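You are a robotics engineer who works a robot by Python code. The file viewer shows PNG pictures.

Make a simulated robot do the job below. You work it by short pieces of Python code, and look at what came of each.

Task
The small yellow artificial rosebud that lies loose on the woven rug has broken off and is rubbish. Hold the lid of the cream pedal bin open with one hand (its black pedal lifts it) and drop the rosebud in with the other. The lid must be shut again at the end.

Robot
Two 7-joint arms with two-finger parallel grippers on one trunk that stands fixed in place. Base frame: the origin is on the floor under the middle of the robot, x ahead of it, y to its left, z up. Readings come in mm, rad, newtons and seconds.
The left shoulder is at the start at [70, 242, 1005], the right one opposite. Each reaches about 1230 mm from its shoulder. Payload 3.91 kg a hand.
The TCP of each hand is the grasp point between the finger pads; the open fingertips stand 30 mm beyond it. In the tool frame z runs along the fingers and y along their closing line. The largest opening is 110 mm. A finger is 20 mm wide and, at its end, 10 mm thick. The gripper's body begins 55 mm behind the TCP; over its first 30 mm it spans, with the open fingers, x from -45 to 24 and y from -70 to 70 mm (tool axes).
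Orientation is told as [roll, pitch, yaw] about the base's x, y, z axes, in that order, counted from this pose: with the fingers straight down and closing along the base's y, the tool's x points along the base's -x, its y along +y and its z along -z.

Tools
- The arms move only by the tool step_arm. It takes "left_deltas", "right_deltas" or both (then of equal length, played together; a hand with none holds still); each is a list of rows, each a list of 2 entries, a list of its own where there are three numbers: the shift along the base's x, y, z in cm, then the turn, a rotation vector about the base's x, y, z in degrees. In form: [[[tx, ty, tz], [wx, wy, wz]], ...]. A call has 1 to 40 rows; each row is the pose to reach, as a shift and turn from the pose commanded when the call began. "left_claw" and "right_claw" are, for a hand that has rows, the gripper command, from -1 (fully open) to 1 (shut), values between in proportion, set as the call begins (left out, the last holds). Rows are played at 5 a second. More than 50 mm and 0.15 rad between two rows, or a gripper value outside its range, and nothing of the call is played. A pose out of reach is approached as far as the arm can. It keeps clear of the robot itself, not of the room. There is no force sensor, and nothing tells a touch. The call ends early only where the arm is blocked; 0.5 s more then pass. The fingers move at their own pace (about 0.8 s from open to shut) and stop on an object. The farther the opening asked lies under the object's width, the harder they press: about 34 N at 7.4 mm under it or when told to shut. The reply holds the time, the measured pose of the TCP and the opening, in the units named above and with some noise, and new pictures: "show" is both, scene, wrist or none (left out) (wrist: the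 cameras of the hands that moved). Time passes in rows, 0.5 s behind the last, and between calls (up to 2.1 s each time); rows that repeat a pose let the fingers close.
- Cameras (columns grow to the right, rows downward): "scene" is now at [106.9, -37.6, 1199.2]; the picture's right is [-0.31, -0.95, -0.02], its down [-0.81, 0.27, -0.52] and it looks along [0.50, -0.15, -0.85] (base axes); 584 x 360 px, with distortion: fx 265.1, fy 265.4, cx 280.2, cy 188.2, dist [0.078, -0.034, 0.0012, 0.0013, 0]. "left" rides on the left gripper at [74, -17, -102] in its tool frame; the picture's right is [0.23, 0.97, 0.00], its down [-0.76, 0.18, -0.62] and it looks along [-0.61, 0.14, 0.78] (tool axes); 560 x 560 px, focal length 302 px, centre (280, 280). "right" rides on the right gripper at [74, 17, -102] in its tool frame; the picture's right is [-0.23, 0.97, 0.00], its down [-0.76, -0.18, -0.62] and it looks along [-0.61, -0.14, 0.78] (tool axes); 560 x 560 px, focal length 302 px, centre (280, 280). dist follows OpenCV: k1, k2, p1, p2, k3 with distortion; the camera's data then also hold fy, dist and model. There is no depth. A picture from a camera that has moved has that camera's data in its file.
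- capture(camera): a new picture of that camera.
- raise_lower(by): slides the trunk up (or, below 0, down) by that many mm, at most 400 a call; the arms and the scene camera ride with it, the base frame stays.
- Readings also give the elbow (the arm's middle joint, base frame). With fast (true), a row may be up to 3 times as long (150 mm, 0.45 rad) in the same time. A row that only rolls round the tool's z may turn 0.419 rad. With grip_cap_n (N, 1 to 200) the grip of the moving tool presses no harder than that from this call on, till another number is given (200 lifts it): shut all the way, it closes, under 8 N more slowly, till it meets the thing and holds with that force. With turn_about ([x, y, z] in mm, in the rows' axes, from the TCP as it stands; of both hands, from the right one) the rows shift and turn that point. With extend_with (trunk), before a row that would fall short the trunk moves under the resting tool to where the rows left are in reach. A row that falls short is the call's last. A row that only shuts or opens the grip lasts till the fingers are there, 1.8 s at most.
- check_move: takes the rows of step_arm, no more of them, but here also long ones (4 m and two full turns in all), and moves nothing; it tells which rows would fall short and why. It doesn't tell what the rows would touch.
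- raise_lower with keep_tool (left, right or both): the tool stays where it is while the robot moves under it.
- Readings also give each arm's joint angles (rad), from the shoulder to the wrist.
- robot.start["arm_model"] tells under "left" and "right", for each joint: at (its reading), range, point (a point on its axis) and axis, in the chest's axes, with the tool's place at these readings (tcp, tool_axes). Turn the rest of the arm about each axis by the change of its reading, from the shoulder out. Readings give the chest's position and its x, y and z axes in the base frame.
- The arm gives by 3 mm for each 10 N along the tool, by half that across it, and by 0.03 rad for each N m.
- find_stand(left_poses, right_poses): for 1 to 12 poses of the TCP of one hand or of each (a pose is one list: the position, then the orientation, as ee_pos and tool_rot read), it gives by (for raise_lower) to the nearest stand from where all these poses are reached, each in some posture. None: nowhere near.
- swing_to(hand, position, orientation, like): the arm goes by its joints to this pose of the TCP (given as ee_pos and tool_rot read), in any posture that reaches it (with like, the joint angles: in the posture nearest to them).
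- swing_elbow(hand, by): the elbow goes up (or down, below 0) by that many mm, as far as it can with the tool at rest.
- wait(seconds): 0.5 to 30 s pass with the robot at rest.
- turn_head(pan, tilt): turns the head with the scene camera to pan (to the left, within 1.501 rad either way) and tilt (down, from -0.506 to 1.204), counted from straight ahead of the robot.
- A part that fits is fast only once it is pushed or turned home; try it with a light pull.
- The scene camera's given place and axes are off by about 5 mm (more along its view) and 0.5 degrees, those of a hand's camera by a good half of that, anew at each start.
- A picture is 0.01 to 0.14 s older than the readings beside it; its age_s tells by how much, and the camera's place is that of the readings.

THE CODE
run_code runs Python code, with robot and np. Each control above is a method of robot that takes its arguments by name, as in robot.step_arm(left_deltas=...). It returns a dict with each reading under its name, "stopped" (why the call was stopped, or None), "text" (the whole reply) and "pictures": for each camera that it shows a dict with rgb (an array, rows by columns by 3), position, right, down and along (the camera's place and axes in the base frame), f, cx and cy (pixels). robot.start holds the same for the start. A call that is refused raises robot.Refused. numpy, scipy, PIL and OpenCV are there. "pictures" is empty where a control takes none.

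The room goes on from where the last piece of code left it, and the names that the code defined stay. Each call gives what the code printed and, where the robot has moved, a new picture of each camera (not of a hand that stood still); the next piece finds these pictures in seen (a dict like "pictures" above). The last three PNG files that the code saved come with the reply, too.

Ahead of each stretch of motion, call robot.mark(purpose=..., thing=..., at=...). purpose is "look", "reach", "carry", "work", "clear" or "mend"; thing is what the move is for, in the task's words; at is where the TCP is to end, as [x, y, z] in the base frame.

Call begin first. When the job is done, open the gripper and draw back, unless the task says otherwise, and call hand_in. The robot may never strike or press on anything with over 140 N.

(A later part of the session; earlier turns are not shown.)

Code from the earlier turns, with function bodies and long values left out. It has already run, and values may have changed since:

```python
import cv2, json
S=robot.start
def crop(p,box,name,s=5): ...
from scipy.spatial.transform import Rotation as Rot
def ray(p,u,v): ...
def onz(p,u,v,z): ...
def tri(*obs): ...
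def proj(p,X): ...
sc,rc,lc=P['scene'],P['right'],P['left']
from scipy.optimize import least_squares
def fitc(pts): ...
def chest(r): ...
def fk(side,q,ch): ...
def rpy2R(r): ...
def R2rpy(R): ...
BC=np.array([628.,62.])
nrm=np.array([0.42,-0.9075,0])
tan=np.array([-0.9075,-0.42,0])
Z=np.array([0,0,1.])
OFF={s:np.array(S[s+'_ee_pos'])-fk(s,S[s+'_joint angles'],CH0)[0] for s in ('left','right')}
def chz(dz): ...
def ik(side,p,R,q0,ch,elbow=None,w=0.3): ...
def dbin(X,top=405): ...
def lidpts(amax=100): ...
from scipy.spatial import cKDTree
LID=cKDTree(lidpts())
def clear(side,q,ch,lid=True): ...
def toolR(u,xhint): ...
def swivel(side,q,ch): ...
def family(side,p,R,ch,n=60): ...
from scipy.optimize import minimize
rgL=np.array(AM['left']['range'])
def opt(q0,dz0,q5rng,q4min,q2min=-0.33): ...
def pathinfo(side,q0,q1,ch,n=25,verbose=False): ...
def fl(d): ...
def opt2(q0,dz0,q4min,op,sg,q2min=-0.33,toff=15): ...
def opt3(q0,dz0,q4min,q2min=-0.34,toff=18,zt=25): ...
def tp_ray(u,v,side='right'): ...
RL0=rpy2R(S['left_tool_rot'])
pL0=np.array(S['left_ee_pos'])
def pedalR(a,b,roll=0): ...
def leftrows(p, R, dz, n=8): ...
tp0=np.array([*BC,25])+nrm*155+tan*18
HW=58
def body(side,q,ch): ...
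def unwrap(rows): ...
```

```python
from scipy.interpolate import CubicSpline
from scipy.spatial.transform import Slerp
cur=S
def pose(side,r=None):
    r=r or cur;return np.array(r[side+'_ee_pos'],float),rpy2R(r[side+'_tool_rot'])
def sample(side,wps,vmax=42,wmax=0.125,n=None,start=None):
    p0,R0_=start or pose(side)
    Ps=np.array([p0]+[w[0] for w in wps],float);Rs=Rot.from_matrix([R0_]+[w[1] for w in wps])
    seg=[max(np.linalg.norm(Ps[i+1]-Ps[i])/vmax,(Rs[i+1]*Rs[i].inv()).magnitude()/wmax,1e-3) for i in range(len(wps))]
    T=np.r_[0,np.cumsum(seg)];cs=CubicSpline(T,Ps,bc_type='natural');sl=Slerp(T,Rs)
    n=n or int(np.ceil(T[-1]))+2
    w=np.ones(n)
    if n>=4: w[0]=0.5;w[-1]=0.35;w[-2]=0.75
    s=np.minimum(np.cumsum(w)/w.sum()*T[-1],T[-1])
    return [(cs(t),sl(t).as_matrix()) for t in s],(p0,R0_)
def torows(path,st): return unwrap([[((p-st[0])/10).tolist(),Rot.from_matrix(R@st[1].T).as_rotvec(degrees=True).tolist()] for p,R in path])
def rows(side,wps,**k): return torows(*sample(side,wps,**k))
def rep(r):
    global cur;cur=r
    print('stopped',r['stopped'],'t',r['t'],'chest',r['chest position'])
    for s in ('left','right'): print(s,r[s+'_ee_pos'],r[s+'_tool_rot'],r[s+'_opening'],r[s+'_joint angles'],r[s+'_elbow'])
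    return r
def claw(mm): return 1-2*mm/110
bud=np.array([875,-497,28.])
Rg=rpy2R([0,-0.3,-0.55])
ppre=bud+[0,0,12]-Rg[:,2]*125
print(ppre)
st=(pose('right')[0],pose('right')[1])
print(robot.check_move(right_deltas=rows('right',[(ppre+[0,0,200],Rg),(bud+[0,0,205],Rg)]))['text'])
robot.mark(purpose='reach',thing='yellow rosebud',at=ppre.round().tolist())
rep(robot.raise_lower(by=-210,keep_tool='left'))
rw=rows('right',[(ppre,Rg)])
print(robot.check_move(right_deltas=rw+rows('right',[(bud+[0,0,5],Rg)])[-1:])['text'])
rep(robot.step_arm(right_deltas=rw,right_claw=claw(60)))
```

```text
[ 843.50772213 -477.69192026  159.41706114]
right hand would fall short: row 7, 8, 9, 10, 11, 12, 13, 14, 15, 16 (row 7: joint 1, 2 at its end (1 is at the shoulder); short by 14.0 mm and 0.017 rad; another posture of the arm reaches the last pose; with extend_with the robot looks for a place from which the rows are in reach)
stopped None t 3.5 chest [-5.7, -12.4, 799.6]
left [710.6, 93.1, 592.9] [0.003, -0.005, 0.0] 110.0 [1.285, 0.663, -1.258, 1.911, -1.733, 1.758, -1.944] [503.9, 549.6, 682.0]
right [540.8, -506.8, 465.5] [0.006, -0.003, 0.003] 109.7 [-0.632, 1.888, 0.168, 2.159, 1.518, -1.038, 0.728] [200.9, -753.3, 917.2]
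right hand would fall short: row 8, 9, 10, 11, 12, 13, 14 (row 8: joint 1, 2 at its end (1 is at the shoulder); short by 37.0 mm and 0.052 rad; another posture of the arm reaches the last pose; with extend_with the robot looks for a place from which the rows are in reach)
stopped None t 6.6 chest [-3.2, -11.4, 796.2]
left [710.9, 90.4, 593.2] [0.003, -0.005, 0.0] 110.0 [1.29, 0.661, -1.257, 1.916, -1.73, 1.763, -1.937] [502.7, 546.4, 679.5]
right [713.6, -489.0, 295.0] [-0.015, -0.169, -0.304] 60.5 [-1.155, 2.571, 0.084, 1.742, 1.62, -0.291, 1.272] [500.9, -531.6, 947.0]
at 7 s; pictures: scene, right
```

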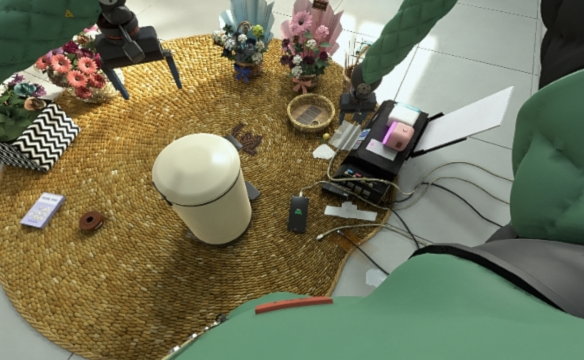

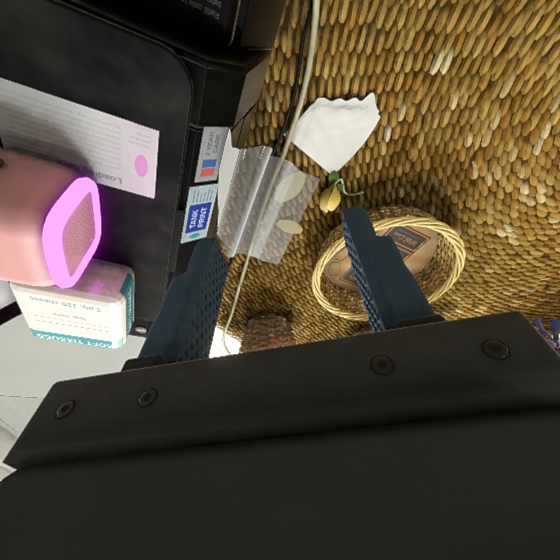

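```python
P1=dict(seen);rc1=seen['right'];sc1=seen['scene']
crop(rc1,(270,130,400,250),'a.png',8)
print('bud',tri((rc1,330,200),(rc,260+397/8,150+590/8),(sc1,326.5,136.5),(sc,160+803/5,110+265/5)))
print('wall base',[onz(sc,u/3,v/3,0).round() for u,v in [(1545,150),(1475,700)]])
ch=chest(cur);qR=np.array(cur['right_joint angles'])
print(fk('right',qR,ch)[0]+OFF['right'],fk('left',np.array(cur['left_joint angles']),ch)[0]+OFF['left'])
fam=family('right',ppre,Rg,ch,80);last=-999
for sw,q in fam:
    print(round(sw),q.round(2),fk('right',q,ch)[2][3].round(),fl(pathinfo('right',qR,q,ch)))
```

```text
bud (array([ 875.4, -498. ,   28.6]), [2.0, 0.5, 0.4, 2.5])
wall base [array([ 1385., -2190.,    -0.]), array([  275., -1090.,     0.])]
[ 712.35330696 -490.64546156  293.24165301] [713.89774791  94.28477609 591.80238797]
-172 [ 0.39  0.18  0.14  1.28  0.01 -1.41  0.36] [ 312. -343.  317.] {'dev': 472.0, 'sink': 16.0, 'clear': 292.0}
-167 [ 0.39  0.24  0.06  1.28  0.07 -1.41  0.43] [ 307. -370.  322.] {'dev': 467.0, 'sink': 17.0, 'clear': 307.0}
-164 [ 0.39  0.26  0.03  1.28  0.1  -1.41  0.45] [ 305. -381.  324.] {'dev': 466.0, 'sink': 18.0, 'clear': 313.0}
-160 [ 0.39  0.31 -0.04  1.28  0.16 -1.4   0.5 ] [ 303. -403.  330.] {'dev': 463.0, 'sink': 19.0, 'clear': 323.0}
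-147 [ 0.4   0.43 -0.22  1.28  0.3  -1.37  0.63] [ 302. -458.  353.] {'dev': 461.0, 'sink': 21.0, 'clear': 338.0}
-147 [ 0.41  0.44 -0.23  1.28  0.31 -1.37  0.64] [ 302. -460.  354.] {'dev': 461.0, 'sink': 21.0, 'clear': 338.0}
-144 [ 0.41  0.46 -0.27  1.28 -2.8   1.36 -2.48] [ 303. -472.  360.] {'dev': 324.0, 'sink': 23.0, 'clear': 338.0}
-141 [ 0.43  0.5  -0.33  1.28  0.38 -1.35  0.71] [ 304. -487.  370.] {'dev': 462.0, 'sink': 22.0, 'clear': 338.0}
-134 [ 0.45  0.56 -0.44  1.28  0.46 -1.32  0.77] [ 309. -513.  389.] {'dev': 465.0, 'sink': 23.0, 'clear': 338.0}
-129 [ 0.48  0.6  -0.52  1.28  0.51 -1.29  0.82] [ 314. -531.  404.] {'dev': 468.0, 'sink': 23.0, 'clear': 338.0}
-111 [ 0.63  0.74 -0.88  1.28  0.71 -1.18  0.99] [ 340. -584.  470.] {'dev': 487.0, 'sink': 30.0, 'clear': 338.0}
-111 [ 0.63  0.74 -0.88  1.28 -2.43  1.18 -2.15] [ 340. -584.  471.] {'dev': 362.0, 'sink': 31.0, 'clear': 338.0}
-104 [ 0.71  0.78 -1.04  1.28  0.78 -1.13  1.05] [ 354. -599.  499.] {'dev': 498.0, 'sink': 34.0, 'clear': 338.0}
-99 [ 0.77  0.8  -1.14  1.28  0.82 -1.09  1.09] [ 363. -606.  517.] {'dev': 506.0, 'sink': 37.0, 'clear': 338.0}
-99 [ 0.78  0.81 -1.15  1.28 -2.31  1.09 -2.05] [ 364. -606.  519.] {'dev': 390.0, 'sink': 37.0, 'clear': 338.0}
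-97 [ 0.79  0.81 -1.18  1.28  0.84 -1.08  1.11] [ 367. -608.  525.] {'dev': 509.0, 'sink': 38.0, 'clear': 338.0}
-94 [ 0.85  0.82 -1.28  1.28 -2.26  1.05 -2.  ] [ 376. -612.  541.] {'dev': 404.0, 'sink': 41.0, 'clear': 338.0}
-93 [ 0.85  0.82 -1.28  1.28 -2.26  1.04 -2.  ] [ 377. -613.  542.] {'dev': 404.0, 'sink': 42.0, 'clear': 338.0}
-91 [ 0.88  0.83 -1.34  1.28 -2.24  1.02 -1.98] [ 383. -615.  552.] {'dev': 411.0, 'sink': 44.0, 'clear': 338.0}
-89 [ 0.91  0.83 -1.39  1.28  0.92 -1.01  1.17] [ 387. -616.  559.] {'dev': 524.0, 'sink': 46.0, 'clear': 338.0}
-86 [ 0.96  0.84 -1.48  1.28  0.96 -0.98  1.2 ] [ 396. -617.  574.] {'dev': 530.0, 'sink': 51.0, 'clear': 338.0}
-79 [ 1.06  0.84 -1.64  1.28 -2.13  0.92 -1.9 ] [ 412. -618.  600.] {'dev': 443.0, 'sink': 56.0, 'clear': 338.0}
-79 [ 1.06  0.84 -1.65  1.28  1.02 -0.92  1.25] [ 413. -618.  602.] {'dev': 541.0, 'sink': 62.0, 'clear': 338.0}
-75 [ 1.12  0.84 -1.74  1.28 -2.09  0.88 -1.87] [ 422. -616.  616.] {'dev': 455.0, 'sink': 61.0, 'clear': 338.0}
-75 [ 1.13  0.83 -1.76  1.28 -2.08  0.88 -1.86] [ 424. -616.  619.] {'dev': 456.0, 'sink': 63.0, 'clear': 338.0}
-74 [ 1.14  0.83 -1.78  1.28 -2.07  0.87 -1.86] [ 427. -615.  623.] {'dev': 459.0, 'sink': 64.0, 'clear': 338.0}
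-70 [ 1.18  0.82 -1.86  1.28 -2.04  0.84 -1.84] [ 435. -613.  635.] {'dev': 468.0, 'sink': 70.0, 'clear': 338.0}
-70 [ 1.19  0.82 -1.86  1.28  1.1  -0.84  1.31] [ 436. -612.  636.] {'dev': 553.0, 'sink': 78.0, 'clear': 338.0}
-62 [ 1.3   0.79 -2.06  1.28  1.18 -0.75  1.36] [ 459. -602.  668.] {'dev': 564.0, 'sink': 97.0, 'clear': 338.0}
-58 [ 1.35  0.77 -2.15  1.28 -1.93  0.72 -1.76] [ 469. -595.  682.] {'dev': 498.0, 'sink': 94.0, 'clear': 338.0}
-56 [ 1.37  0.76 -2.21  1.28 -1.91  0.69 -1.74] [ 476. -590.  691.] {'dev': 503.0, 'sink': 99.0, 'clear': 336.0}
-55 [ 1.38  0.76 -2.21  1.28  1.24 -0.69  1.4 ] [ 477. -589.  692.] {'dev': 571.0, 'sink': 115.0, 'clear': 338.0}
-53 [ 1.4   0.74 -2.25  1.28  1.26 -0.67  1.41] [ 482. -585.  698.] {'dev': 573.0, 'sink': 119.0, 'clear': 338.0}
-48 [ 1.46  0.7  -2.38  1.28 -1.83  0.61 -1.7 ] [ 498. -571.  717.] {'dev': 520.0, 'sink': 120.0, 'clear': 328.0}
-41 [ 1.51  0.65 -2.51  1.28  1.38 -0.54  1.47] [ 515. -551.  736.] {'dev': 580.0, 'sink': 154.0, 'clear': 336.0}
-41 [ 1.51  0.65 -2.51  1.28  1.38 -0.54  1.47] [ 515. -551.  736.] {'dev': 580.0, 'sink': 154.0, 'clear': 336.0}
-41 [ 1.51  0.65 -2.51  1.28 -1.76  0.54 -1.67] [ 515. -551.  736.] {'dev': 532.0, 'sink': 138.0, 'clear': 322.0}
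-41 [ 1.51  0.65 -2.51  1.28 -1.76  0.54 -1.67] [ 515. -551.  736.] {'dev': 532.0, 'sink': 138.0, 'clear': 322.0}
-41 [ 1.51  0.65 -2.51  1.28 -1.76  0.54 -1.67] [ 515. -551.  736.] {'dev': 532.0, 'sink': 138.0, 'clear': 322.0}
-41 [ 1.51  0.65 -2.51  1.28 -1.76  0.54 -1.67] [ 515. -551.  736.] {'dev': 532.0, 'sink': 138.0, 'clear': 322.0}
43 [ 1.51 -0.13  2.51  1.28  1.63  0.41  2.35] [ 611. -189.  730.] {'dev': 1256.0, 'sink': 49.0, 'clear': 241.0}
43 [ 1.51 -0.13  2.51  1.28  1.63  0.41  2.35] [ 611. -189.  730.] {'dev': 1256.0, 'sink': 49.0, 'clear': 241.0}
43 [ 1.51 -0.13  2.51  1.28  1.63  0.41  2.35] [ 611. -189.  730.] {'dev': 1256.0, 'sink': 49.0, 'clear': 241.0}
43 [ 1.51 -0.13  2.51  1.28  1.63  0.41  2.35] [ 611. -189.  730.] {'dev': 1256.0, 'sink': 49.0, 'clear': 241.0}
43 [ 1.51 -0.13  2.51  1.28  1.63  0.41  2.35] [ 611. -189.  730.] {'dev': 1256.0, 'sink': 49.0, 'clear': 241.0}
43 [ 1.51 -0.13  2.51  1.28 -1.51 -0.41 -0.79] [ 611. -189.  730.] {'dev': 1244.0, 'sink': 53.0, 'clear': 241.0}
43 [ 1.51 -0.13  2.51  1.28 -1.51 -0.41 -0.79] [ 611. -189.  730.] {'dev': 1244.0, 'sink': 53.0, 'clear': 241.0}
44 [ 1.51 -0.14  2.5   1.28  1.64  0.42  2.35] [ 611. -187.  729.] {'dev': 1253.0, 'sink': 49.0, 'clear': 239.0}
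52 [ 1.45 -0.2   2.37  1.28  1.74  0.51  2.38] [ 603. -156.  702.] {'dev': 1208.0, 'sink': 37.0, 'clear': 212.0}
77 [ 1.24 -0.34  1.95  1.28 -1.16 -0.77 -0.64] [562. -91. 608.] {'dev': 1012.0, 'sink': 17.0, 'clear': 125.0}
77 [ 1.24 -0.34  1.95  1.28 -1.16 -0.77 -0.64] [562. -91. 608.] {'dev': 1012.0, 'sink': 17.0, 'clear': 125.0}
119 [ 0.8  -0.34  1.19  1.28 -0.76 -1.14 -0.33] [457. -91. 439.] {'dev': 707.0, 'sink': 6.0, 'clear': 54.0}
119 [ 0.8  -0.34  1.19  1.28  2.38  1.14  2.82] [457. -91. 439.] {'dev': 793.0, 'sink': 4.0, 'clear': 54.0}
119 [ 0.8  -0.34  1.19  1.28  2.38  1.14  2.82] [457. -91. 439.] {'dev': 793.0, 'sink': 4.0, 'clear': 54.0}
129 [ 0.7  -0.3   1.02  1.28  2.48  1.21  2.91] [ 429. -112.  404.] {'dev': 737.0, 'sink': 4.0, 'clear': 84.0}
157 [ 0.5  -0.1   0.57  1.28 -0.35 -1.36  0.04] [ 360. -206.  334.] {'dev': 528.0, 'sink': 9.0, 'clear': 191.0}
162 [ 0.48 -0.06  0.51  1.28 -0.3  -1.37  0.08] [ 351. -224.  328.] {'dev': 516.0, 'sink': 10.0, 'clear': 207.0}
171 [ 0.44  0.03  0.37  1.28 -0.19 -1.4   0.19] [ 333. -267.  318.] {'dev': 494.0, 'sink': 12.0, 'clear': 242.0}
173 [ 0.43  0.04  0.35  1.28 -0.17 -1.4   0.21] [ 330. -274.  317.] {'dev': 491.0, 'sink': 12.0, 'clear': 247.0}
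at 7 s; pictures: a.png
```

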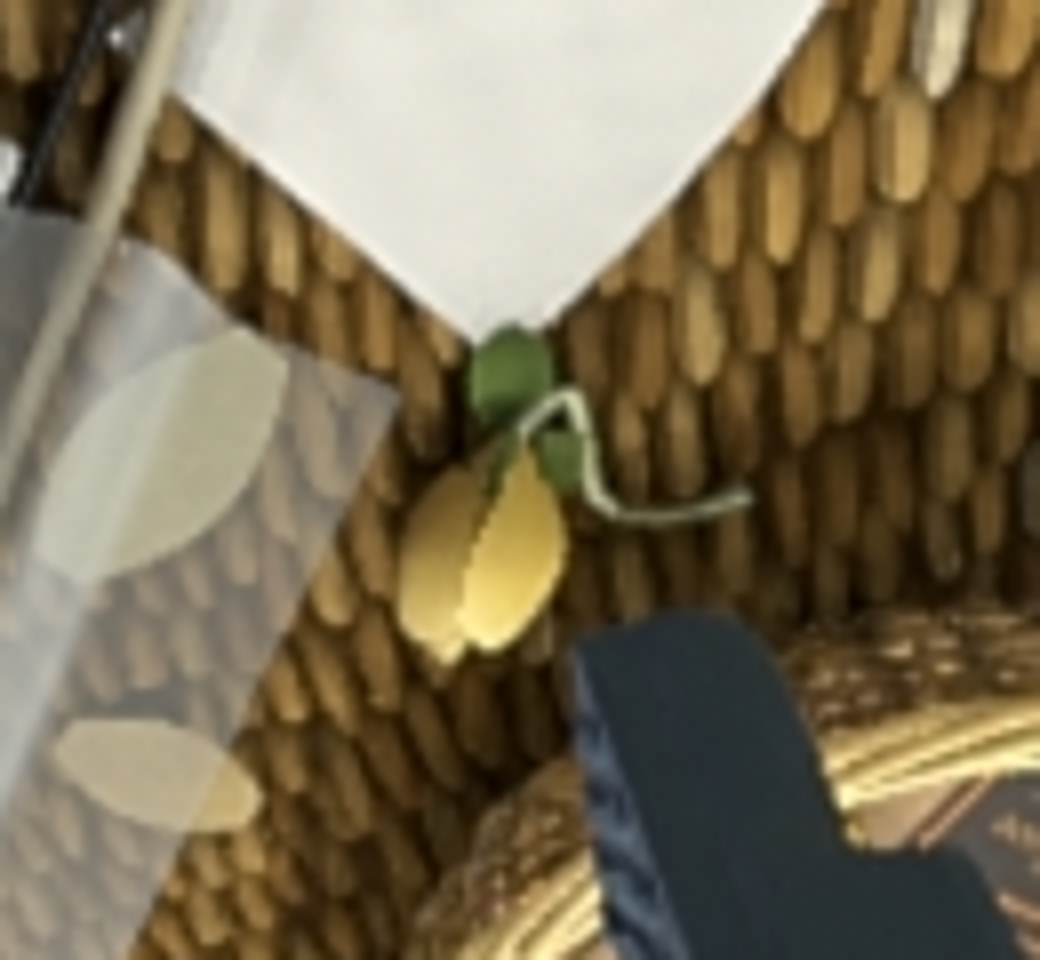

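```python
crop(sc,(460,20,584,260),'a.png',5)
crop(rc,(0,300,140,480),'b.png',5)
for u,v in [(517,52),(505,140),(498,190),(492,232)]: print(onz(sc,u,v,0).round())
for q1 in (-1.1,-0.5,0,0.5,1):
    for q3 in (0.1,-0.5,-1.2):
        print(q1,q3,fk('right',np.array([q1,np.pi/2,q3,2,1.5,-1,1]),ch)[2][3].round(),end=' | ')
    print()
```

```text
[ 1361. -2186.     0.]
[  716. -1539.     0.]
[  457. -1278.     0.]
[  280. -1096.     0.]
-1.1 0.1 [  95. -780.  763.] | -1.1 -0.5 [  74. -780.  757.] | -1.1 -1.2 [  51. -780.  767.] | 
-0.5 0.1 [ 110. -780.  780.] | -0.5 -0.5 [  95. -780.  763.] | -0.5 -1.2 [  71. -780.  758.] | 
0 0.1 [ 112. -780.  798.] | 0 -0.5 [ 108. -780.  776.] | 0 -1.2 [  89. -780.  760.] | 
0.5 0.1 [ 106. -780.  815.] | 0.5 -0.5 [ 113. -780.  794.] | 0.5 -1.2 [ 104. -780.  770.] | 
1 0.1 [  92. -780.  827.] | 1 -0.5 [ 108. -780.  812.] | 1 -1.2 [ 112. -780.  787.] |
at 7 s; pictures: a.png, b.png
```

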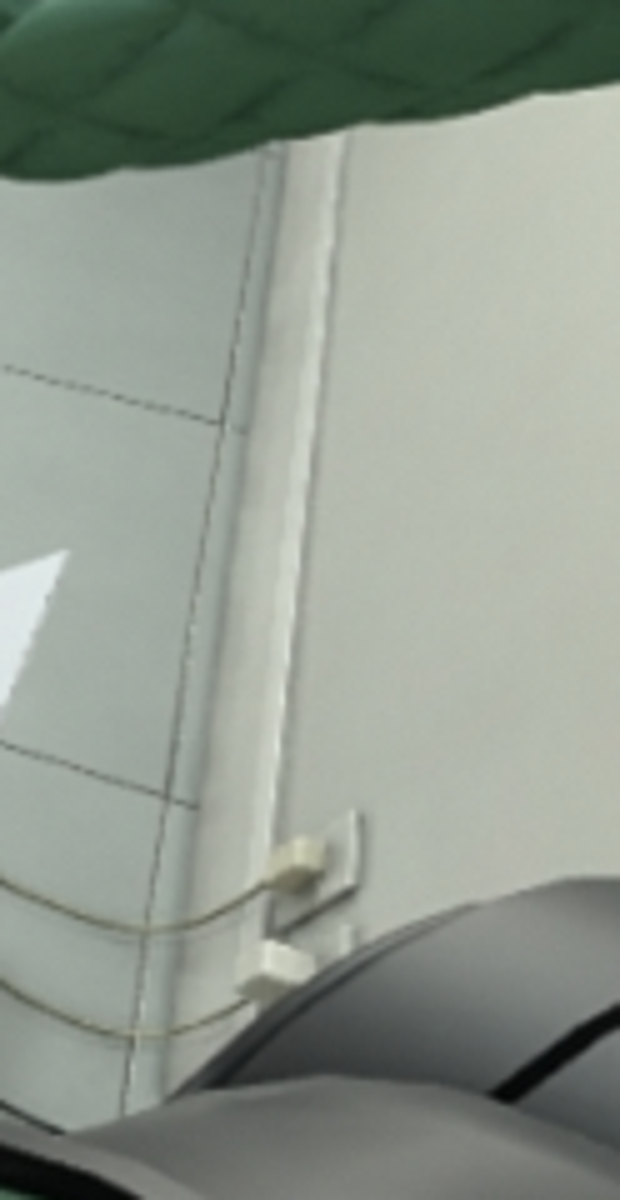

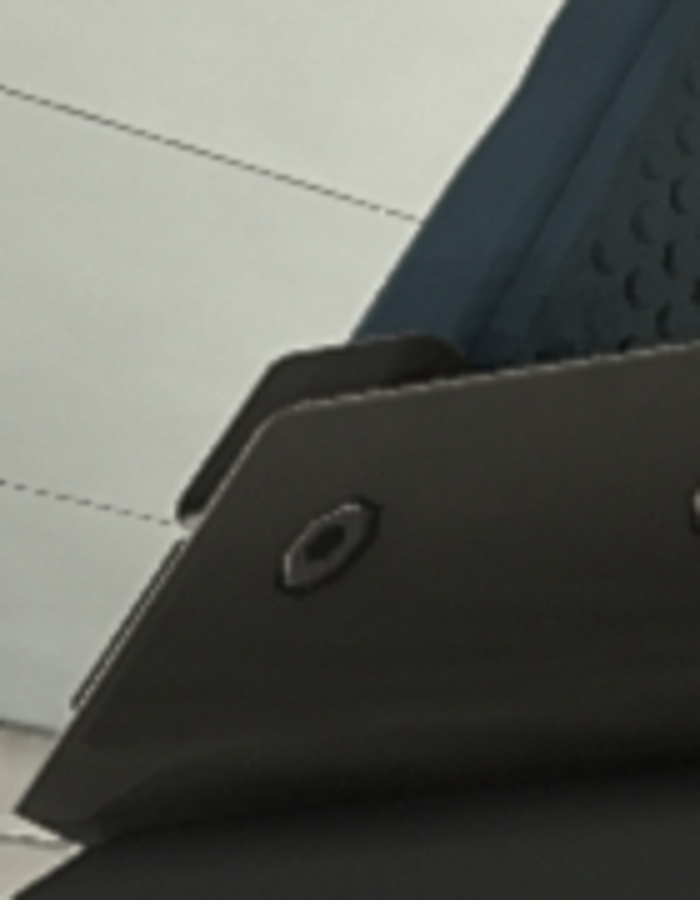

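```python
def dprinter(X):
    # printer with things on it, as a slanted box, plus its paper tray
    e1=np.array([0.68,-0.73]);e2=np.array([-0.73,-0.68]);o=np.array([690,-480.])
    a=(X[:,:2]-o)@e1;b=(X[:,:2]-o)@e2
    def box(a0,a1,b0,b1,h): return np.linalg.norm(np.stack([np.maximum(0,np.maximum(a0-a,a-a1)),np.maximum(0,np.maximum(b0-b,b-b1)),np.maximum(0,X[:,2]-h)],1),axis=1)
    return np.minimum.reduce([box(-110,420,0,350,170),box(50,350,90,280,255),box(50,420,280,520,380)])
def legs(qs,ch,n=13,verbose=False):
    out=[]
    for qa,qb in zip(qs[:-1],qs[1:]):
        T=[];w=[];pr=[]
        for s in np.linspace(0,1,n):
            q=qa*(1-s)+qb*s;t,R,pts,_=fk('right',q,ch);t=t+OFF['right'];b=body('right',q,ch);b=np.vstack([b,[*(t+15*R[:,2]),45]])
            T.append(t);w.append(((b[:,0]+b[:,1]+850)*0.707-b[:,3]).min());pr.append((dprinter(b[:,:3])-b[:,3]).min())
            if verbose: print(round(s,2),t.round(),R[:,2].round(2),pts[3].round(),w[-1].round(),pr[-1].round())
        T=np.array(T);d=T[-1]-T[0];s=np.clip((T-T[0])@d/(d@d),0,1)
        out.append((np.linalg.norm(T-T[0]-s[:,None]*d,axis=1).max(),min(T[0,2],T[-1,2])-T[:,2].min(),min(w),min(pr),np.linalg.norm(np.diff(T,axis=0),axis=1).sum()))
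    return np.array(out)
Rg=rpy2R([0,-0.3,-0.62]);ppre=bud+[0,0,12]-Rg[:,2]*125
best=None
for g0 in ([0.63,0.74,-0.88,1.28,0.71,-1.18,0.99],[0.88,0.83,-1.34,1.28,0.9,-1.02,1.15],[0.45,0.56,-0.44,1.28,0.46,-1.32,0.77]):
    qg,e=ik('right',ppre,Rg,np.array(g0),ch)
    def cost(qm):
        L=legs([qR,qm,qg],ch,9)
        return L[:,4].sum()+5*np.maximum(L[:,0]-120,0).sum()+8*np.maximum(L[:,1]-10,0).sum()+8*np.maximum(52-L[:,2],0).sum()+5*np.maximum(70-L[:,3],0).sum()+25*(np.linalg.norm(qm-qR)+np.linalg.norm(qg-qm))
    r=minimize(cost,[-0.3,1.57,-0.3,1.9,1.4,-0.7,1.1],method='Powell',options=dict(maxfev=900))
    print(qg.round(2),r.x.round(2),round(r.fun),legs([qR,r.x,qg],ch).round())
    if best is None or r.fun<best[0]: best=(r.fun,r.x,qg)
_,qm,qg=best
legs([qR,qm,qg],ch,verbose=True)
```

```text
[ 0.63  0.73 -0.87  1.27  0.69 -1.2   1.06] [ 0.25  1.47 -0.3   1.9   1.4  -0.7   1.15] 1319 [[122.   0.  53.  61. 459.]
 [ 79.   0.  65.  25. 507.]]
[ 0.88  0.82 -1.33  1.27  0.89 -1.05  1.23] [ 0.01  1.25 -0.34  2.    2.8   0.58  1.77] 1047 [[ 97.   0.  47.  54. 341.]
 [104.   2.  75.  60. 461.]]
[ 0.46  0.54 -0.43  1.27  0.43 -1.34  0.84] [ 0.17  1.45 -0.3   1.9   1.4  -0.7   1.04] 1261 [[121.   0.  54.  58. 430.]
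 [ 85.   0.  65.  23. 461.]]
0.0 [ 712. -491.  293.] [ 0.15 -0.08 -0.99] [ 509. -529.  943.] 410.0 61.0
0.08 [ 714. -529.  333.] [ 0.23  0.01 -0.97] [ 461. -578.  967.] 410.0 54.0
0.17 [ 712. -562.  369.] [ 0.33  0.08 -0.94] [ 410. -623.  981.] 375.0 69.0
0.25 [ 708. -588.  400.] [ 0.45  0.14 -0.88] [ 355. -664.  983.] 308.0 92.0
0.33 [ 704. -610.  426.] [ 0.56  0.19 -0.8 ] [ 301. -699.  974.] 245.0 115.0
0.42 [ 700. -626.  447.] [ 0.68  0.2  -0.71] [ 249. -728.  953.] 188.0 112.0
0.5 [ 696. -637.  463.] [ 0.78  0.19 -0.6 ] [ 202. -751.  922.] 138.0 106.0
0.58 [ 695. -643.  474.] [ 0.85  0.17 -0.49] [ 162. -767.  882.] 98.0 103.0
0.67 [ 695. -642.  481.] [ 0.91  0.12 -0.39] [ 131. -777.  835.] 69.0 109.0
0.75 [ 699. -633.  484.] [ 0.95  0.07 -0.3 ] [ 110. -781.  782.] 51.0 125.0
0.83 [ 707. -617.  485.] [ 0.97  0.01 -0.24] [  99. -777.  726.] 47.0 126.0
0.92 [ 719. -591.  485.] [ 0.98 -0.03 -0.2 ] [ 100. -767.  669.] 54.0 132.0
1.0 [ 735. -555.  487.] [ 0.98 -0.07 -0.18] [ 112. -750.  614.] 75.0 164.0
0.0 [ 735. -555.  487.] [ 0.98 -0.07 -0.18] [ 112. -750.  614.] 75.0 164.0
0.08 [ 753. -535.  470.] [ 0.99  0.05 -0.13] [ 125. -742.  596.] 90.0 145.0
0.17 [ 768. -510.  448.] [ 0.98  0.18 -0.12] [ 141. -733.  580.] 107.0 127.0
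0.25 [ 779. -483.  419.] [ 0.94  0.3  -0.15] [ 160. -724.  565.] 127.0 113.0
0.33 [ 788. -455.  386.] [ 0.89  0.41 -0.2 ] [ 180. -714.  553.] 148.0 104.0
0.42 [ 794. -429.  348.] [ 0.81  0.5  -0.3 ] [ 202. -703.  542.] 172.0 97.0
0.5 [ 798. -409.  308.] [ 0.73  0.55 -0.41] [ 226. -691.  535.] 197.0 94.0
0.58 [ 801. -396.  267.] [ 0.63  0.56 -0.55] [ 251. -679.  530.] 223.0 84.0
0.67 [ 804. -393.  228.] [ 0.53  0.51 -0.68] [ 277. -666.  527.] 251.0 69.0
0.75 [ 808. -400.  195.] [ 0.43  0.41 -0.81] [ 304. -653.  528.] 279.0 62.0
0.83 [ 816. -417.  170.] [ 0.35  0.25 -0.9 ] [ 331. -639.  532.] 308.0 62.0
0.92 [ 828. -443.  158.] [ 0.28  0.05 -0.96] [ 358. -625.  538.] 337.0 60.0
1.0 [ 845. -476.  159.] [ 0.24 -0.17 -0.96] [ 385. -610.  548.] 366.0 62.0
at 7 s; pictures: none, as the robot has not moved
```

```python
def res(x,g=False):
    qm,qg=x[:7],x[7:];r=[]
    t,R,_,_=fk('right',qg,ch);r+=list(3*(t+OFF['right']-ppre));r+=list(600*Rot.from_matrix(R@Rg.T).as_rotvec())
    prev=None
    for qa,qb in ((qR,qm),(qm,qg)):
        for s in np.linspace(0,1,9)[1:]:
            q=qa*(1-s)+qb*s;t,R,pts,_=fk('right',q,ch);t=t+OFF['right'];b=body('right',q,ch);b=np.vstack([b,[*(t+15*R[:,2]),45]])
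            if prev is None: prev=(fk('right',qR,ch)[0]+OFF['right'],fk('right',qR,ch)[1])
            r+=list(t-prev[0]);r+=list(200*Rot.from_matrix(R@prev[1].T).as_rotvec());prev=(t,R)
            r.append(4*max(0,55-((b[:,0]+b[:,1]+850)*0.707-b[:,3]).min()));r.append(3*max(0,65-(dprinter(b[:,:3])-b[:,3]).min()))
    r+=list(10*(qm-qR))+list(10*(qg-qm));return np.array(r)
o=least_squares(res,np.r_[[-0.3,1.57,-0.2,1.9,1.4,-0.7,1.1],[0.88,0.83,-1.34,1.28,0.9,-1.02,1.15]],max_nfev=60)
qm,qg=o.x[:7],o.x[7:];print(qm.round(2),qg.round(2));print(legs([qR,qm,qg],ch,verbose=True).round())
```

```text
[-0.01  1.09  0.05  2.04  0.98 -1.15  0.84] [ 0.84  0.83 -1.26  1.3   0.86 -1.06  1.21]
0.0 [ 712. -491.  293.] [ 0.15 -0.08 -0.99] [ 509. -529.  943.] 410.0 61.0
0.08 [ 709. -540.  336.] [ 0.18 -0.1  -0.98] [ 458. -583.  965.] 410.0 47.0
0.17 [ 699. -581.  371.] [ 0.21 -0.11 -0.97] [ 403. -632.  975.] 364.0 61.0
0.25 [ 686. -614.  400.] [ 0.25 -0.11 -0.96] [ 345. -675.  972.] 292.0 85.0
0.33 [ 672. -637.  421.] [ 0.28 -0.11 -0.95] [ 287. -711.  957.] 226.0 107.0
0.42 [ 659. -652.  436.] [ 0.32 -0.1  -0.94] [ 233. -740.  930.] 167.0 104.0
0.5 [ 649. -659.  447.] [ 0.35 -0.08 -0.93] [ 184. -762.  891.] 117.0 97.0
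0.58 [ 643. -658.  454.] [ 0.4  -0.06 -0.92] [ 143. -775.  843.] 79.0 97.0
0.67 [ 642. -649.  460.] [ 0.44 -0.03 -0.9 ] [ 113. -780.  788.] 54.0 105.0
0.75 [ 646. -633.  466.] [ 0.48 -0.01 -0.88] [  94. -777.  728.] 42.0 121.0
0.83 [ 655. -610.  474.] [ 0.53  0.03 -0.85] [  87. -766.  665.] 46.0 144.0
0.92 [ 668. -582.  486.] [ 0.58  0.06 -0.81] [  92. -747.  603.] 63.0 166.0
1.0 [ 684. -550.  503.] [ 0.62  0.1  -0.78] [ 110. -719.  544.] 95.0 195.0
0.0 [ 684. -550.  503.] [ 0.62  0.1  -0.78] [ 110. -719.  544.] 95.0 195.0
0.08 [ 702. -543.  465.] [ 0.59  0.11 -0.8 ] [ 128. -712.  534.] 113.0 163.0
0.17 [ 718. -534.  428.] [ 0.55  0.12 -0.83] [ 148. -704.  524.] 132.0 134.0
0.25 [ 733. -523.  391.] [ 0.52  0.12 -0.85] [ 168. -696.  517.] 153.0 113.0
0.33 [ 748. -511.  356.] [ 0.48  0.12 -0.87] [ 190. -688.  511.] 174.0 102.0
0.42 [ 761. -499.  323.] [ 0.44  0.11 -0.89] [ 212. -679.  507.] 196.0 101.0
0.5 [ 774. -487.  292.] [ 0.41  0.1  -0.91] [ 235. -670.  505.] 218.0 80.0
0.58 [ 785. -476.  263.] [ 0.37  0.07 -0.93] [ 258. -661.  506.] 241.0 65.0
0.67 [ 796. -468.  237.] [ 0.34  0.04 -0.94] [ 282. -651.  508.] 264.0 59.0
0.75 [ 807. -463.  214.] [ 0.31  0.01 -0.95] [ 305. -642.  513.] 287.0 60.0
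0.83 [ 819. -462.  194.] [ 0.29 -0.04 -0.96] [ 328. -633.  520.] 311.0 65.0
0.92 [ 831. -465.  179.] [ 0.27 -0.09 -0.96] [ 351. -623.  528.] 333.0 67.0
1.0 [ 844. -473.  168.] [ 0.26 -0.16 -0.95] [ 374. -614.  539.] 356.0 66.0
[[126.   0.  42.  47. 378.]
 [ 26.   0.  95.  59. 388.]]
at 7 s; pictures: none, as the robot has not moved
```

```python
el=np.array(cur['right_elbow']);print(proj(sc1,el))
for uv in [(541,50),(545,20),(543,75),(512,140),(520,105)]:
    o_,d_=ray(sc1,*uv);pts=fk('right',qR,ch)[2]+OFF['right']
    seg=np.array([pts[1]*(1-s)+pts[3]*s for s in np.linspace(0,1,50)])
    print(uv,np.linalg.norm(np.cross(el-o_,d_)).round(),np.linalg.norm(np.cross(seg-o_,d_),axis=1).min().round())
def res(x):
    qm,qg=x[:7],x[7:];r=[]
    t,R,_,_=fk('right',qg,ch);r+=list(8*(t+OFF['right']-ppre));r+=list(1500*Rot.from_matrix(R@Rg.T).as_rotvec())
    prev=(fk('right',qR,ch)[0]+OFF['right'],fk('right',qR,ch)[1])
    for qa,qb in ((qR,qm),(qm,qg)):
        for s in np.linspace(0,1,13)[1:]:
            q=qa*(1-s)+qb*s;t,R,pts,_=fk('right',q,ch);t=t+OFF['right'];b=body('right',q,ch);b=np.vstack([b,[*(t+15*R[:,2]),45]])
            r+=list(t-prev[0]);r+=list(200*Rot.from_matrix(R@prev[1].T).as_rotvec());prev=(t,R)
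            r.append(10*max(0,60-((b[:,0]+b[:,1]+850)*0.707-b[:,3]).min()));r.append(3*max(0,60-(dprinter(b[:,:3])-b[:,3]).min()))
    r+=list(10*(qm-qR))+list(10*(qg-qm));return np.array(r)
o=least_squares(res,np.r_[[0.2,1.35,-0.2,1.9,1.2,-0.9,1.1],qg],max_nfev=50)
qm,qg=o.x[:7],o.x[7:];print(qm.round(2),qg.round(2));print(legs([qR,qm,qg],ch,verbose=True).round())
```

```text
[[ 552.82783029 -140.00834739]]
(541, 50) 250.0 43.0
(545, 20) 211.0 41.0
(543, 75) 283.0 41.0
(512, 140) 371.0 59.0
(520, 105) 323.0 55.0
[ 0.15  1.33 -0.14  2.16  1.11 -1.12  1.08] [ 1.01  0.83 -1.55  1.28  0.97 -0.97  1.3 ]
0.0 [ 712. -491.  293.] [ 0.15 -0.08 -0.99] [ 509. -529.  943.] 410.0 61.0
0.08 [ 708. -538.  342.] [ 0.18 -0.11 -0.98] [ 462. -575.  973.] 410.0 52.0
0.17 [ 698. -575.  383.] [ 0.2  -0.13 -0.97] [ 410. -618.  992.] 379.0 73.0
0.25 [ 684. -604.  417.] [ 0.23 -0.13 -0.96] [ 355. -656.  999.] 313.0 103.0
0.33 [ 669. -623.  444.] [ 0.26 -0.13 -0.96] [ 302. -690.  994.] 251.0 130.0
0.42 [ 655. -633.  464.] [ 0.29 -0.12 -0.95] [ 250. -719.  978.] 195.0 122.0
0.5 [ 644. -635.  480.] [ 0.32 -0.1  -0.94] [ 204. -742.  951.] 146.0 122.0
0.58 [ 637. -628.  493.] [ 0.36 -0.07 -0.93] [ 166. -760.  915.] 106.0 129.0
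0.67 [ 634. -614.  504.] [ 0.4  -0.04 -0.92] [ 137. -773.  871.] 76.0 143.0
0.75 [ 637. -592.  517.] [ 0.44  0.   -0.9 ] [ 118. -779.  822.] 58.0 165.0
0.83 [ 644. -565.  532.] [ 0.49  0.04 -0.87] [ 111. -780.  770.] 53.0 194.0
0.92 [ 653. -532.  551.] [ 0.54  0.08 -0.84] [ 115. -775.  717.] 60.0 231.0
1.0 [ 665. -496.  576.] [ 0.59  0.12 -0.8 ] [ 132. -764.  667.] 79.0 276.0
0.0 [ 665. -496.  576.] [ 0.59  0.12 -0.8 ] [ 132. -764.  667.] 79.0 276.0
0.08 [ 684. -504.  533.] [ 0.56  0.13 -0.82] [ 145. -756.  646.] 94.0 233.0
0.17 [ 701. -507.  488.] [ 0.52  0.13 -0.84] [ 162. -748.  627.] 111.0 193.0
0.25 [ 718. -505.  443.] [ 0.49  0.14 -0.86] [ 180. -739.  610.] 131.0 157.0
0.33 [ 733. -500.  399.] [ 0.45  0.13 -0.88] [ 201. -728.  595.] 153.0 129.0
0.42 [ 747. -493.  356.] [ 0.41  0.13 -0.9 ] [ 224. -716.  583.] 177.0 111.0
0.5 [ 760. -484.  316.] [ 0.37  0.11 -0.92] [ 248. -704.  574.] 203.0 97.0
0.58 [ 773. -475.  278.] [ 0.34  0.09 -0.94] [ 273. -691.  568.] 231.0 71.0
0.67 [ 785. -467.  244.] [ 0.31  0.06 -0.95] [ 300. -677.  565.] 259.0 57.0
0.75 [ 798. -462.  214.] [ 0.28  0.02 -0.96] [ 326. -662.  565.] 288.0 54.0
0.83 [ 812. -462.  190.] [ 0.26 -0.04 -0.97] [ 353. -647.  568.] 318.0 59.0
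0.92 [ 827. -466.  172.] [ 0.25 -0.1  -0.96] [ 380. -631.  575.] 348.0 62.0
1.0 [ 845. -475.  161.] [ 0.24 -0.17 -0.96] [ 406. -615.  585.] 378.0 63.0
[[145.   0.  53.  52. 430.]
 [ 27.   0.  79.  54. 466.]]
at 7 s; pictures: none, as the robot has not moved
```

```python
t,R,_,_=fk('right',qm,ch);pm=t+OFF['right']
robot.mark(purpose='mend',thing='yellow rosebud (right arm posture, after the joint stop)',at=pm.round().tolist())
try:
    rep(robot.swing_to(hand='right',position=pm.tolist(),orientation=R2rpy(R).tolist(),like=qm.tolist()))
    qn=np.array(cur['right_joint angles']);L=legs([qn,qg],chest(cur));print(L.round())
    if cur['stopped'] is None and qn[1]<1.5 and L[0,2]>45 and L[0,3]>40:
        robot.mark(purpose='reach',thing='yellow rosebud',at=ppre.round().tolist())
        rep(robot.swing_to(hand='right',position=ppre.tolist(),orientation=R2rpy(Rg).tolist(),like=qg.tolist()))
except robot.Refused as e: print('refused',e)
```

```text
stopped None t 12.7 chest [-6.2, -11.9, 796.2]
left [711.6, 91.9, 592.0] [0.003, -0.005, 0.0] 110.0 [1.295, 0.663, -1.267, 1.911, -1.724, 1.754, -1.943] [501.7, 549.1, 687.0]
right [665.2, -496.7, 576.6] [0.418, -0.508, -0.534] 60.5 [0.192, 1.314, -0.178, 2.154, 1.1, -1.148, 1.072] [133.2, -762.6, 658.4]
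[[ 26.   0.  83.  57. 461.]]
stopped None t 17.0 chest [-3.8, -11.3, 798.1]
left [711.7, 91.7, 592.0] [0.003, -0.005, 0.0] 110.0 [1.297, 0.665, -1.267, 1.915, -1.726, 1.754, -1.939] [504.9, 548.5, 682.1]
right [844.2, -476.2, 160.3] [0.0, -0.3, -0.625] 60.5 [0.958, 0.827, -1.473, 1.267, 0.934, -1.011, 1.276] [392.8, -615.5, 572.6]
at 17 s; pictures: scene, right
```

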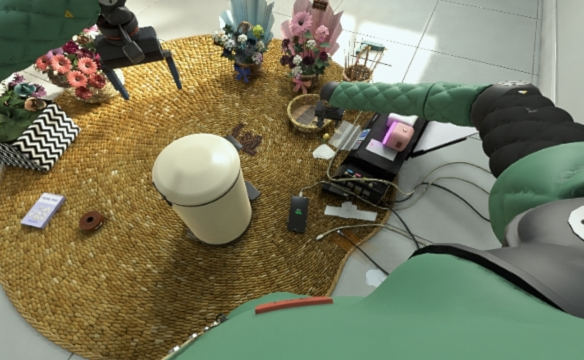

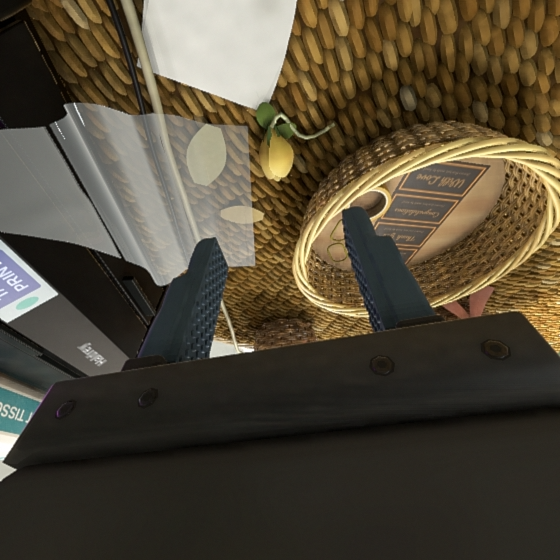

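```python
P2=dict(seen);rc2=seen['right'];sc2=seen['scene']
crop(rc2,(230,85,350,205),'a.png',9)
def a1(u,v): return (rc1,270+u/8-0.5,130+v/8-0.5)
print(rc2['position'],rc1['position'])
```

```text
[ 773.4 -404.1  235.2] [ 633.2 -445.5  382.6]
at 17 s; pictures: a.png
```

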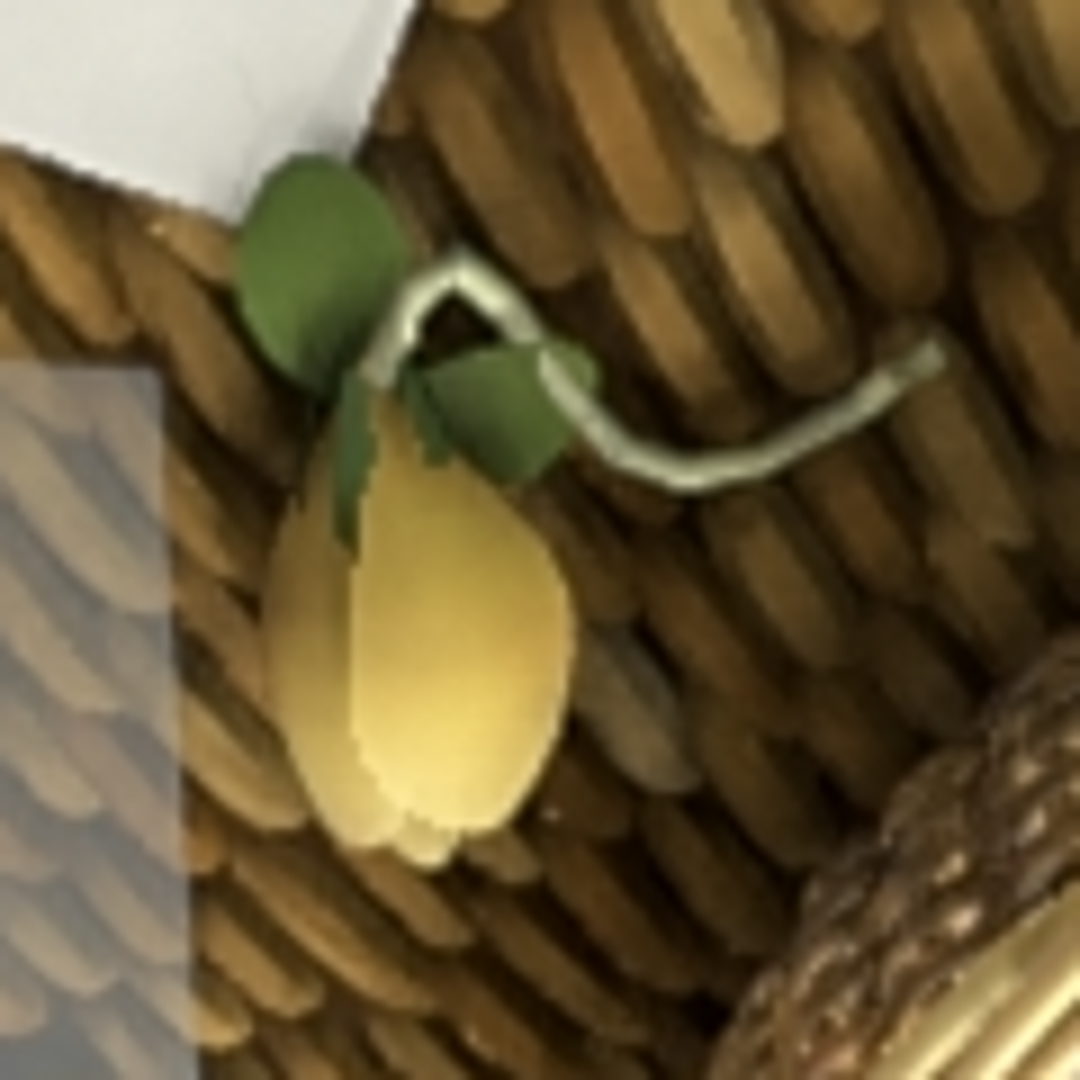

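```python
def a2(u,v): return (rc2,230+u/9-0.5,85+v/9-0.5)
def a0(u,v): return (rc,260+u/8-0.5,150+v/8-0.5)
F={'tip':tri(a1(448,662),a2(430,862)),
'base':tri(a1(527,432),a2(378,380)),
'centre':tri(a1(483,560),a2(420,640),a0(397,590)),
'bend':tri(a1(568,393),a2(460,265)),
'end':tri(a1(748,495),a2(935,350),a0(525,598)),
'low':tri(a1(625,518),a2(690,478)),
'filmcorner':tri(a1(400,387),a2(160,370),a0(375,495)),
'leafmid':tri(a1(511,375),a2(322,270)),
'petal_on_film':tri(a1(260,800),(rc2,264,215)),
'filmfar':tri((rc1,279,264),(rc2,255,266)),
'paper corner':tri(a1(175,95),(rc2,143,70))}
for k,v in F.items(): print(k,v)
c=F['centre'][0];print('dia',np.linalg.norm(onz(*a2(262,640),c[2])-onz(*a2(578,640),c[2])))
rim2=[(293,268),(305,220),(335,187),(380,160),(440,143),(500,139),(550,152),(310,303),(340,315)]
rim1=[(312,278),(322,250),(385,217),(420,217),(450,228),(466,255),(455,285),(325,308)]
for z in (50,60,70,80): print(z,fitc([onz(rc2,u,v,z) for u,v in rim2]),fitc([onz(rc1,u,v,z) for u,v in rim1]))
# rug height from matched texture
g1=cv2.cvtColor(rc1['rgb'],cv2.COLOR_RGB2GRAY).astype(float);g2=cv2.cvtColor(rc2['rgb'],cv2.COLOR_RGB2GRAY).astype(float)
from scipy.ndimage import map_coordinates,gaussian_filter
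uv=[(u,v) for u in range(310,480,3) for v in range(5,100,3)]
v2=np.array([gaussian_filter(g2,1.2)[v,u] for u,v in uv[:1]]);G2=gaussian_filter(g2,1.2);v2=np.array([G2[v,u] for u,v in uv])
rays=np.array([ray(rc2,u,v)[1] for u,v in uv]);o2=np.array(rc2['position'])
best=[]
for z in range(-4,30,2):
    X=o2+rays*((z-o2[2])/rays[:,2])[:,None];pp=proj(rc1,X)
    best.append((z,max((round(np.corrcoef(v2,map_coordinates(g1,[pp[:,1]+dv,pp[:,0]+du],order=1))[0,1],2),du,dv) for du in (-2,-1,0,1,2) for dv in (-2,-1,0,1,2))))
print([(z,float(b[0]),b[1],b[2]) for z,b in best])
```

```text
tip (array([ 884.3, -510.7,   33.4]), [0.3, 0.3])
base (array([ 854.5, -482.5,   27.5]), [0.2, 0.2])
centre (array([ 873.7, -498.4,   26.1]), [0.1, 1.1, 1.0])
bend (array([ 857.1, -474.9,   18.4]), [0.2, 0.2])
end (array([ 892.7, -455.6,   16.7]), [0.4, 0.2, 0.5])
low (array([ 883. , -475.1,   20.1]), [0.1, 0.1])
filmcorner (array([ 846.5, -499.9,    9.7]), [0.5, 0.6, 0.5])
leafmid (array([ 848.6, -481.7,   19.5]), [0.3, 0.3])
petal_on_film (array([ 910.7, -559.4,   13.1]), [0.9, 0.9])
filmfar (array([ 951. , -625.1,   18.4]), [0.1, 0.1])
paper corner (array([ 774.9, -504. ,   31.3]), [0.8, 0.8])
dia 26.902574592919976
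50 (array([1045.2, -484.7,  128.8]), np.float64(5.5)) (array([1043.6, -476.3,  124. ]), np.float64(4.5))
60 (array([1030.5, -480.3,  121.9]), np.float64(5.2)) (array([1031.2, -475.4,  120.2]), np.float64(4.3))
70 (array([1015.9, -476. ,  114.9]), np.float64(4.9)) (array([1018.9, -474.5,  116.5]), np.float64(4.2))
80 (array([1001.2, -471.6,  108. ]), np.float64(4.6)) (array([1006.6, -473.6,  112.8]), np.float64(4.1))
[(-4, 0.91, 2, 1), (-2, 0.93, 2, 1), (0, 0.94, 2, 0), (2, 0.93, 2, 0), (4, 0.95, 1, 0), (6, 0.97, 1, 0), (8, 0.96, 1, 0), (10, 0.93, 1, 0), (12, 0.95, 0, 0), (14, 0.95, 0, 0), (16, 0.94, 0, -1), (18, 0.9, 0, -1), (20, 0.92, -1, -1), (22, 0.91, -1, -1), (24, 0.88, -1, -1), (26, 0.86, -2, -1), (28, 0.85, -2, -1)]
at 17 s; pictures: none, as the robot has not moved
```

```python
for uv in [(343,209),(365,207),(377,235),(392,238),(433,315),(372,330),(215,237),(197,243),(186,273),(170,283),(137,357)]:
    o_,d_=tp_ray(*uv);print(uv,(o_+d_*(10-o_[0])/d_[0]).round(),(o_+d_*(14-o_[0])/d_[0]).round())
rimp=np.array([onz(rc2,u,v,62) for u,v in [(293,268),(297,243),(305,220),(318,202),(335,187),(356,172),(380,160),(410,150)]])
rimp=CubicSpline(np.arange(8),rimp)(np.linspace(0,7,80))
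bud=np.array([873.5,-499,26.5])
def finger(op):
    out=[]
    for z in np.arange(-55,31,3):
        th=np.interp(z,[-55,-10,-5,30],[26,22,14,10]);hw=np.interp(z,[-55,30],[15,10])
        for x in (-hw,0,hw):
            for y in (op/2,op/2+th): out.append([x,y,z])
    return np.array(out)
for tilt in (0.3,0.42,0.5):
  for yaw in (-0.757,-0.65):
    R=rpy2R([0,-tilt,yaw]);p=bud-R@np.array([1,0,21.]);fp=p+finger(40)@R.T
    print(tilt,yaw,p.round(1),'rim',cKDTree(rimp).query(fp)[0].min().round(1),'low',fp[:,2].min().round(1))
im=rc2['rgb'].copy();R=rpy2R([0,-0.42,-0.757]);p=bud-R@np.array([1,0,21.])
for sg in (1,-1):
    q4=proj(rc2,p+np.array([[-10,20*sg,30],[10,20*sg,30],[10,30*sg,30],[-10,30*sg,30]])@R.T)
    cv2.polylines(im,[q4.round().astype(np.int32)],True,(255,0,0),1)
crop({'rgb':im},(200,70,400,270),'a.png',5)
```

```text
(343, 209) [10. 31. 22.] [14. 30. 14.]
(365, 207) [10. 40. 19.] [14. 39. 12.]
(377, 235) [10. 39. -4.] [ 14.  38. -10.]
(392, 238) [10. 44. -8.] [ 14.  42. -14.]
(433, 315) [ 10.  43. -46.] [ 14.  41. -50.]
(372, 330) [ 10.  27. -48.] [ 14.  26. -52.]
(215, 237) [ 10. -29.  21.] [ 14. -26.  13.]
(197, 243) [ 10. -37.  19.] [ 14. -34.  11.]
(186, 273) [ 10. -37.  -4.] [ 14. -33. -10.]
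(170, 283) [ 10. -42.  -9.] [ 14. -39. -15.]
(137, 357) [ 10. -42. -45.] [ 14. -39. -48.]
0.3 -0.757 [ 869.7 -495.4   46.9] rim 1.2 low 16.2
0.3 -0.65 [ 869.3 -495.8   46.9] rim 3.3 low 16.2
0.42 -0.757 [ 867.9 -493.7   46.1] rim 3.0 low 15.5
0.42 -0.65 [ 867.4 -494.4   46.1] rim 6.4 low 15.5
0.5 -0.757 [ 866.8 -492.7   45.4] rim 4.9 low 15.1
0.5 -0.65 [ 866.2 -493.4   45.4] rim 8.6 low 15.1
at 17 s; pictures: a.png
```

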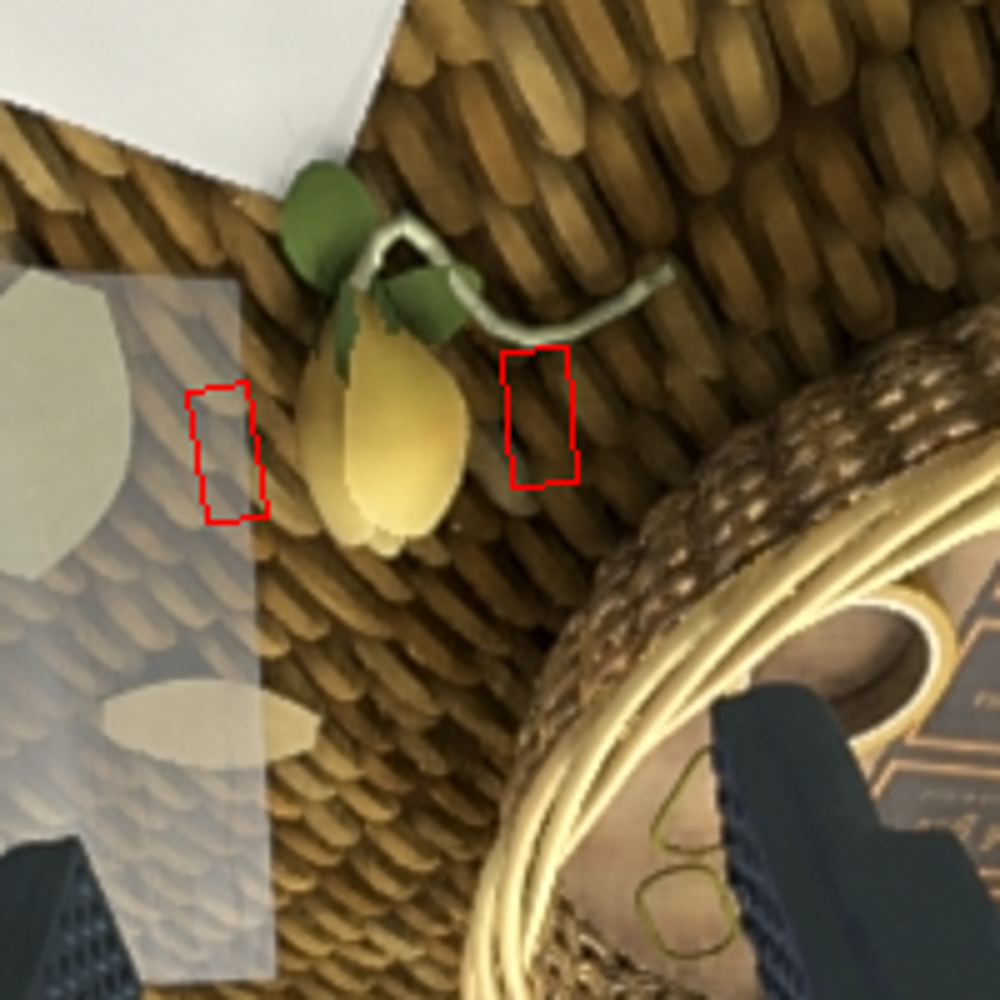

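```python
Rg=rpy2R([0,-0.42,-0.70]);pg=bud-Rg@np.array([0,0,21.])
rw=rows('right',[(pg-Rg[:,2]*55,Rg),(pg,Rg)],vmax=22)
chk=robot.check_move(right_deltas=rw)['text'];print(chk,len(rw),pg)
if chk.startswith('every'):
    robot.mark(purpose='reach',thing='yellow rosebud',at=pg.round().tolist())
    r=rep(robot.step_arm(right_deltas=rw,right_claw=claw(40),show='wrist'))
    crop(r['pictures']['right'],(160,70,420,330),'a.png',4)
```

```text
every row is in reach 8 [ 866.95067967 -493.48358358   45.67486775]
stopped None t 19.1 chest [-3.1, -12.1, 798.5]
left [711.6, 91.8, 592.1] [0.003, -0.005, 0.0] 110.0 [1.295, 0.665, -1.267, 1.915, -1.728, 1.754, -1.939] [504.2, 545.4, 683.3]
right [867.5, -493.5, 43.9] [0.005, -0.418, -0.694] 40.3 [0.871, 0.663, -1.492, 0.949, 0.791, -0.82, 1.363] [414.8, -544.8, 510.4]
at 19 s; pictures: scene, right, a.png
```

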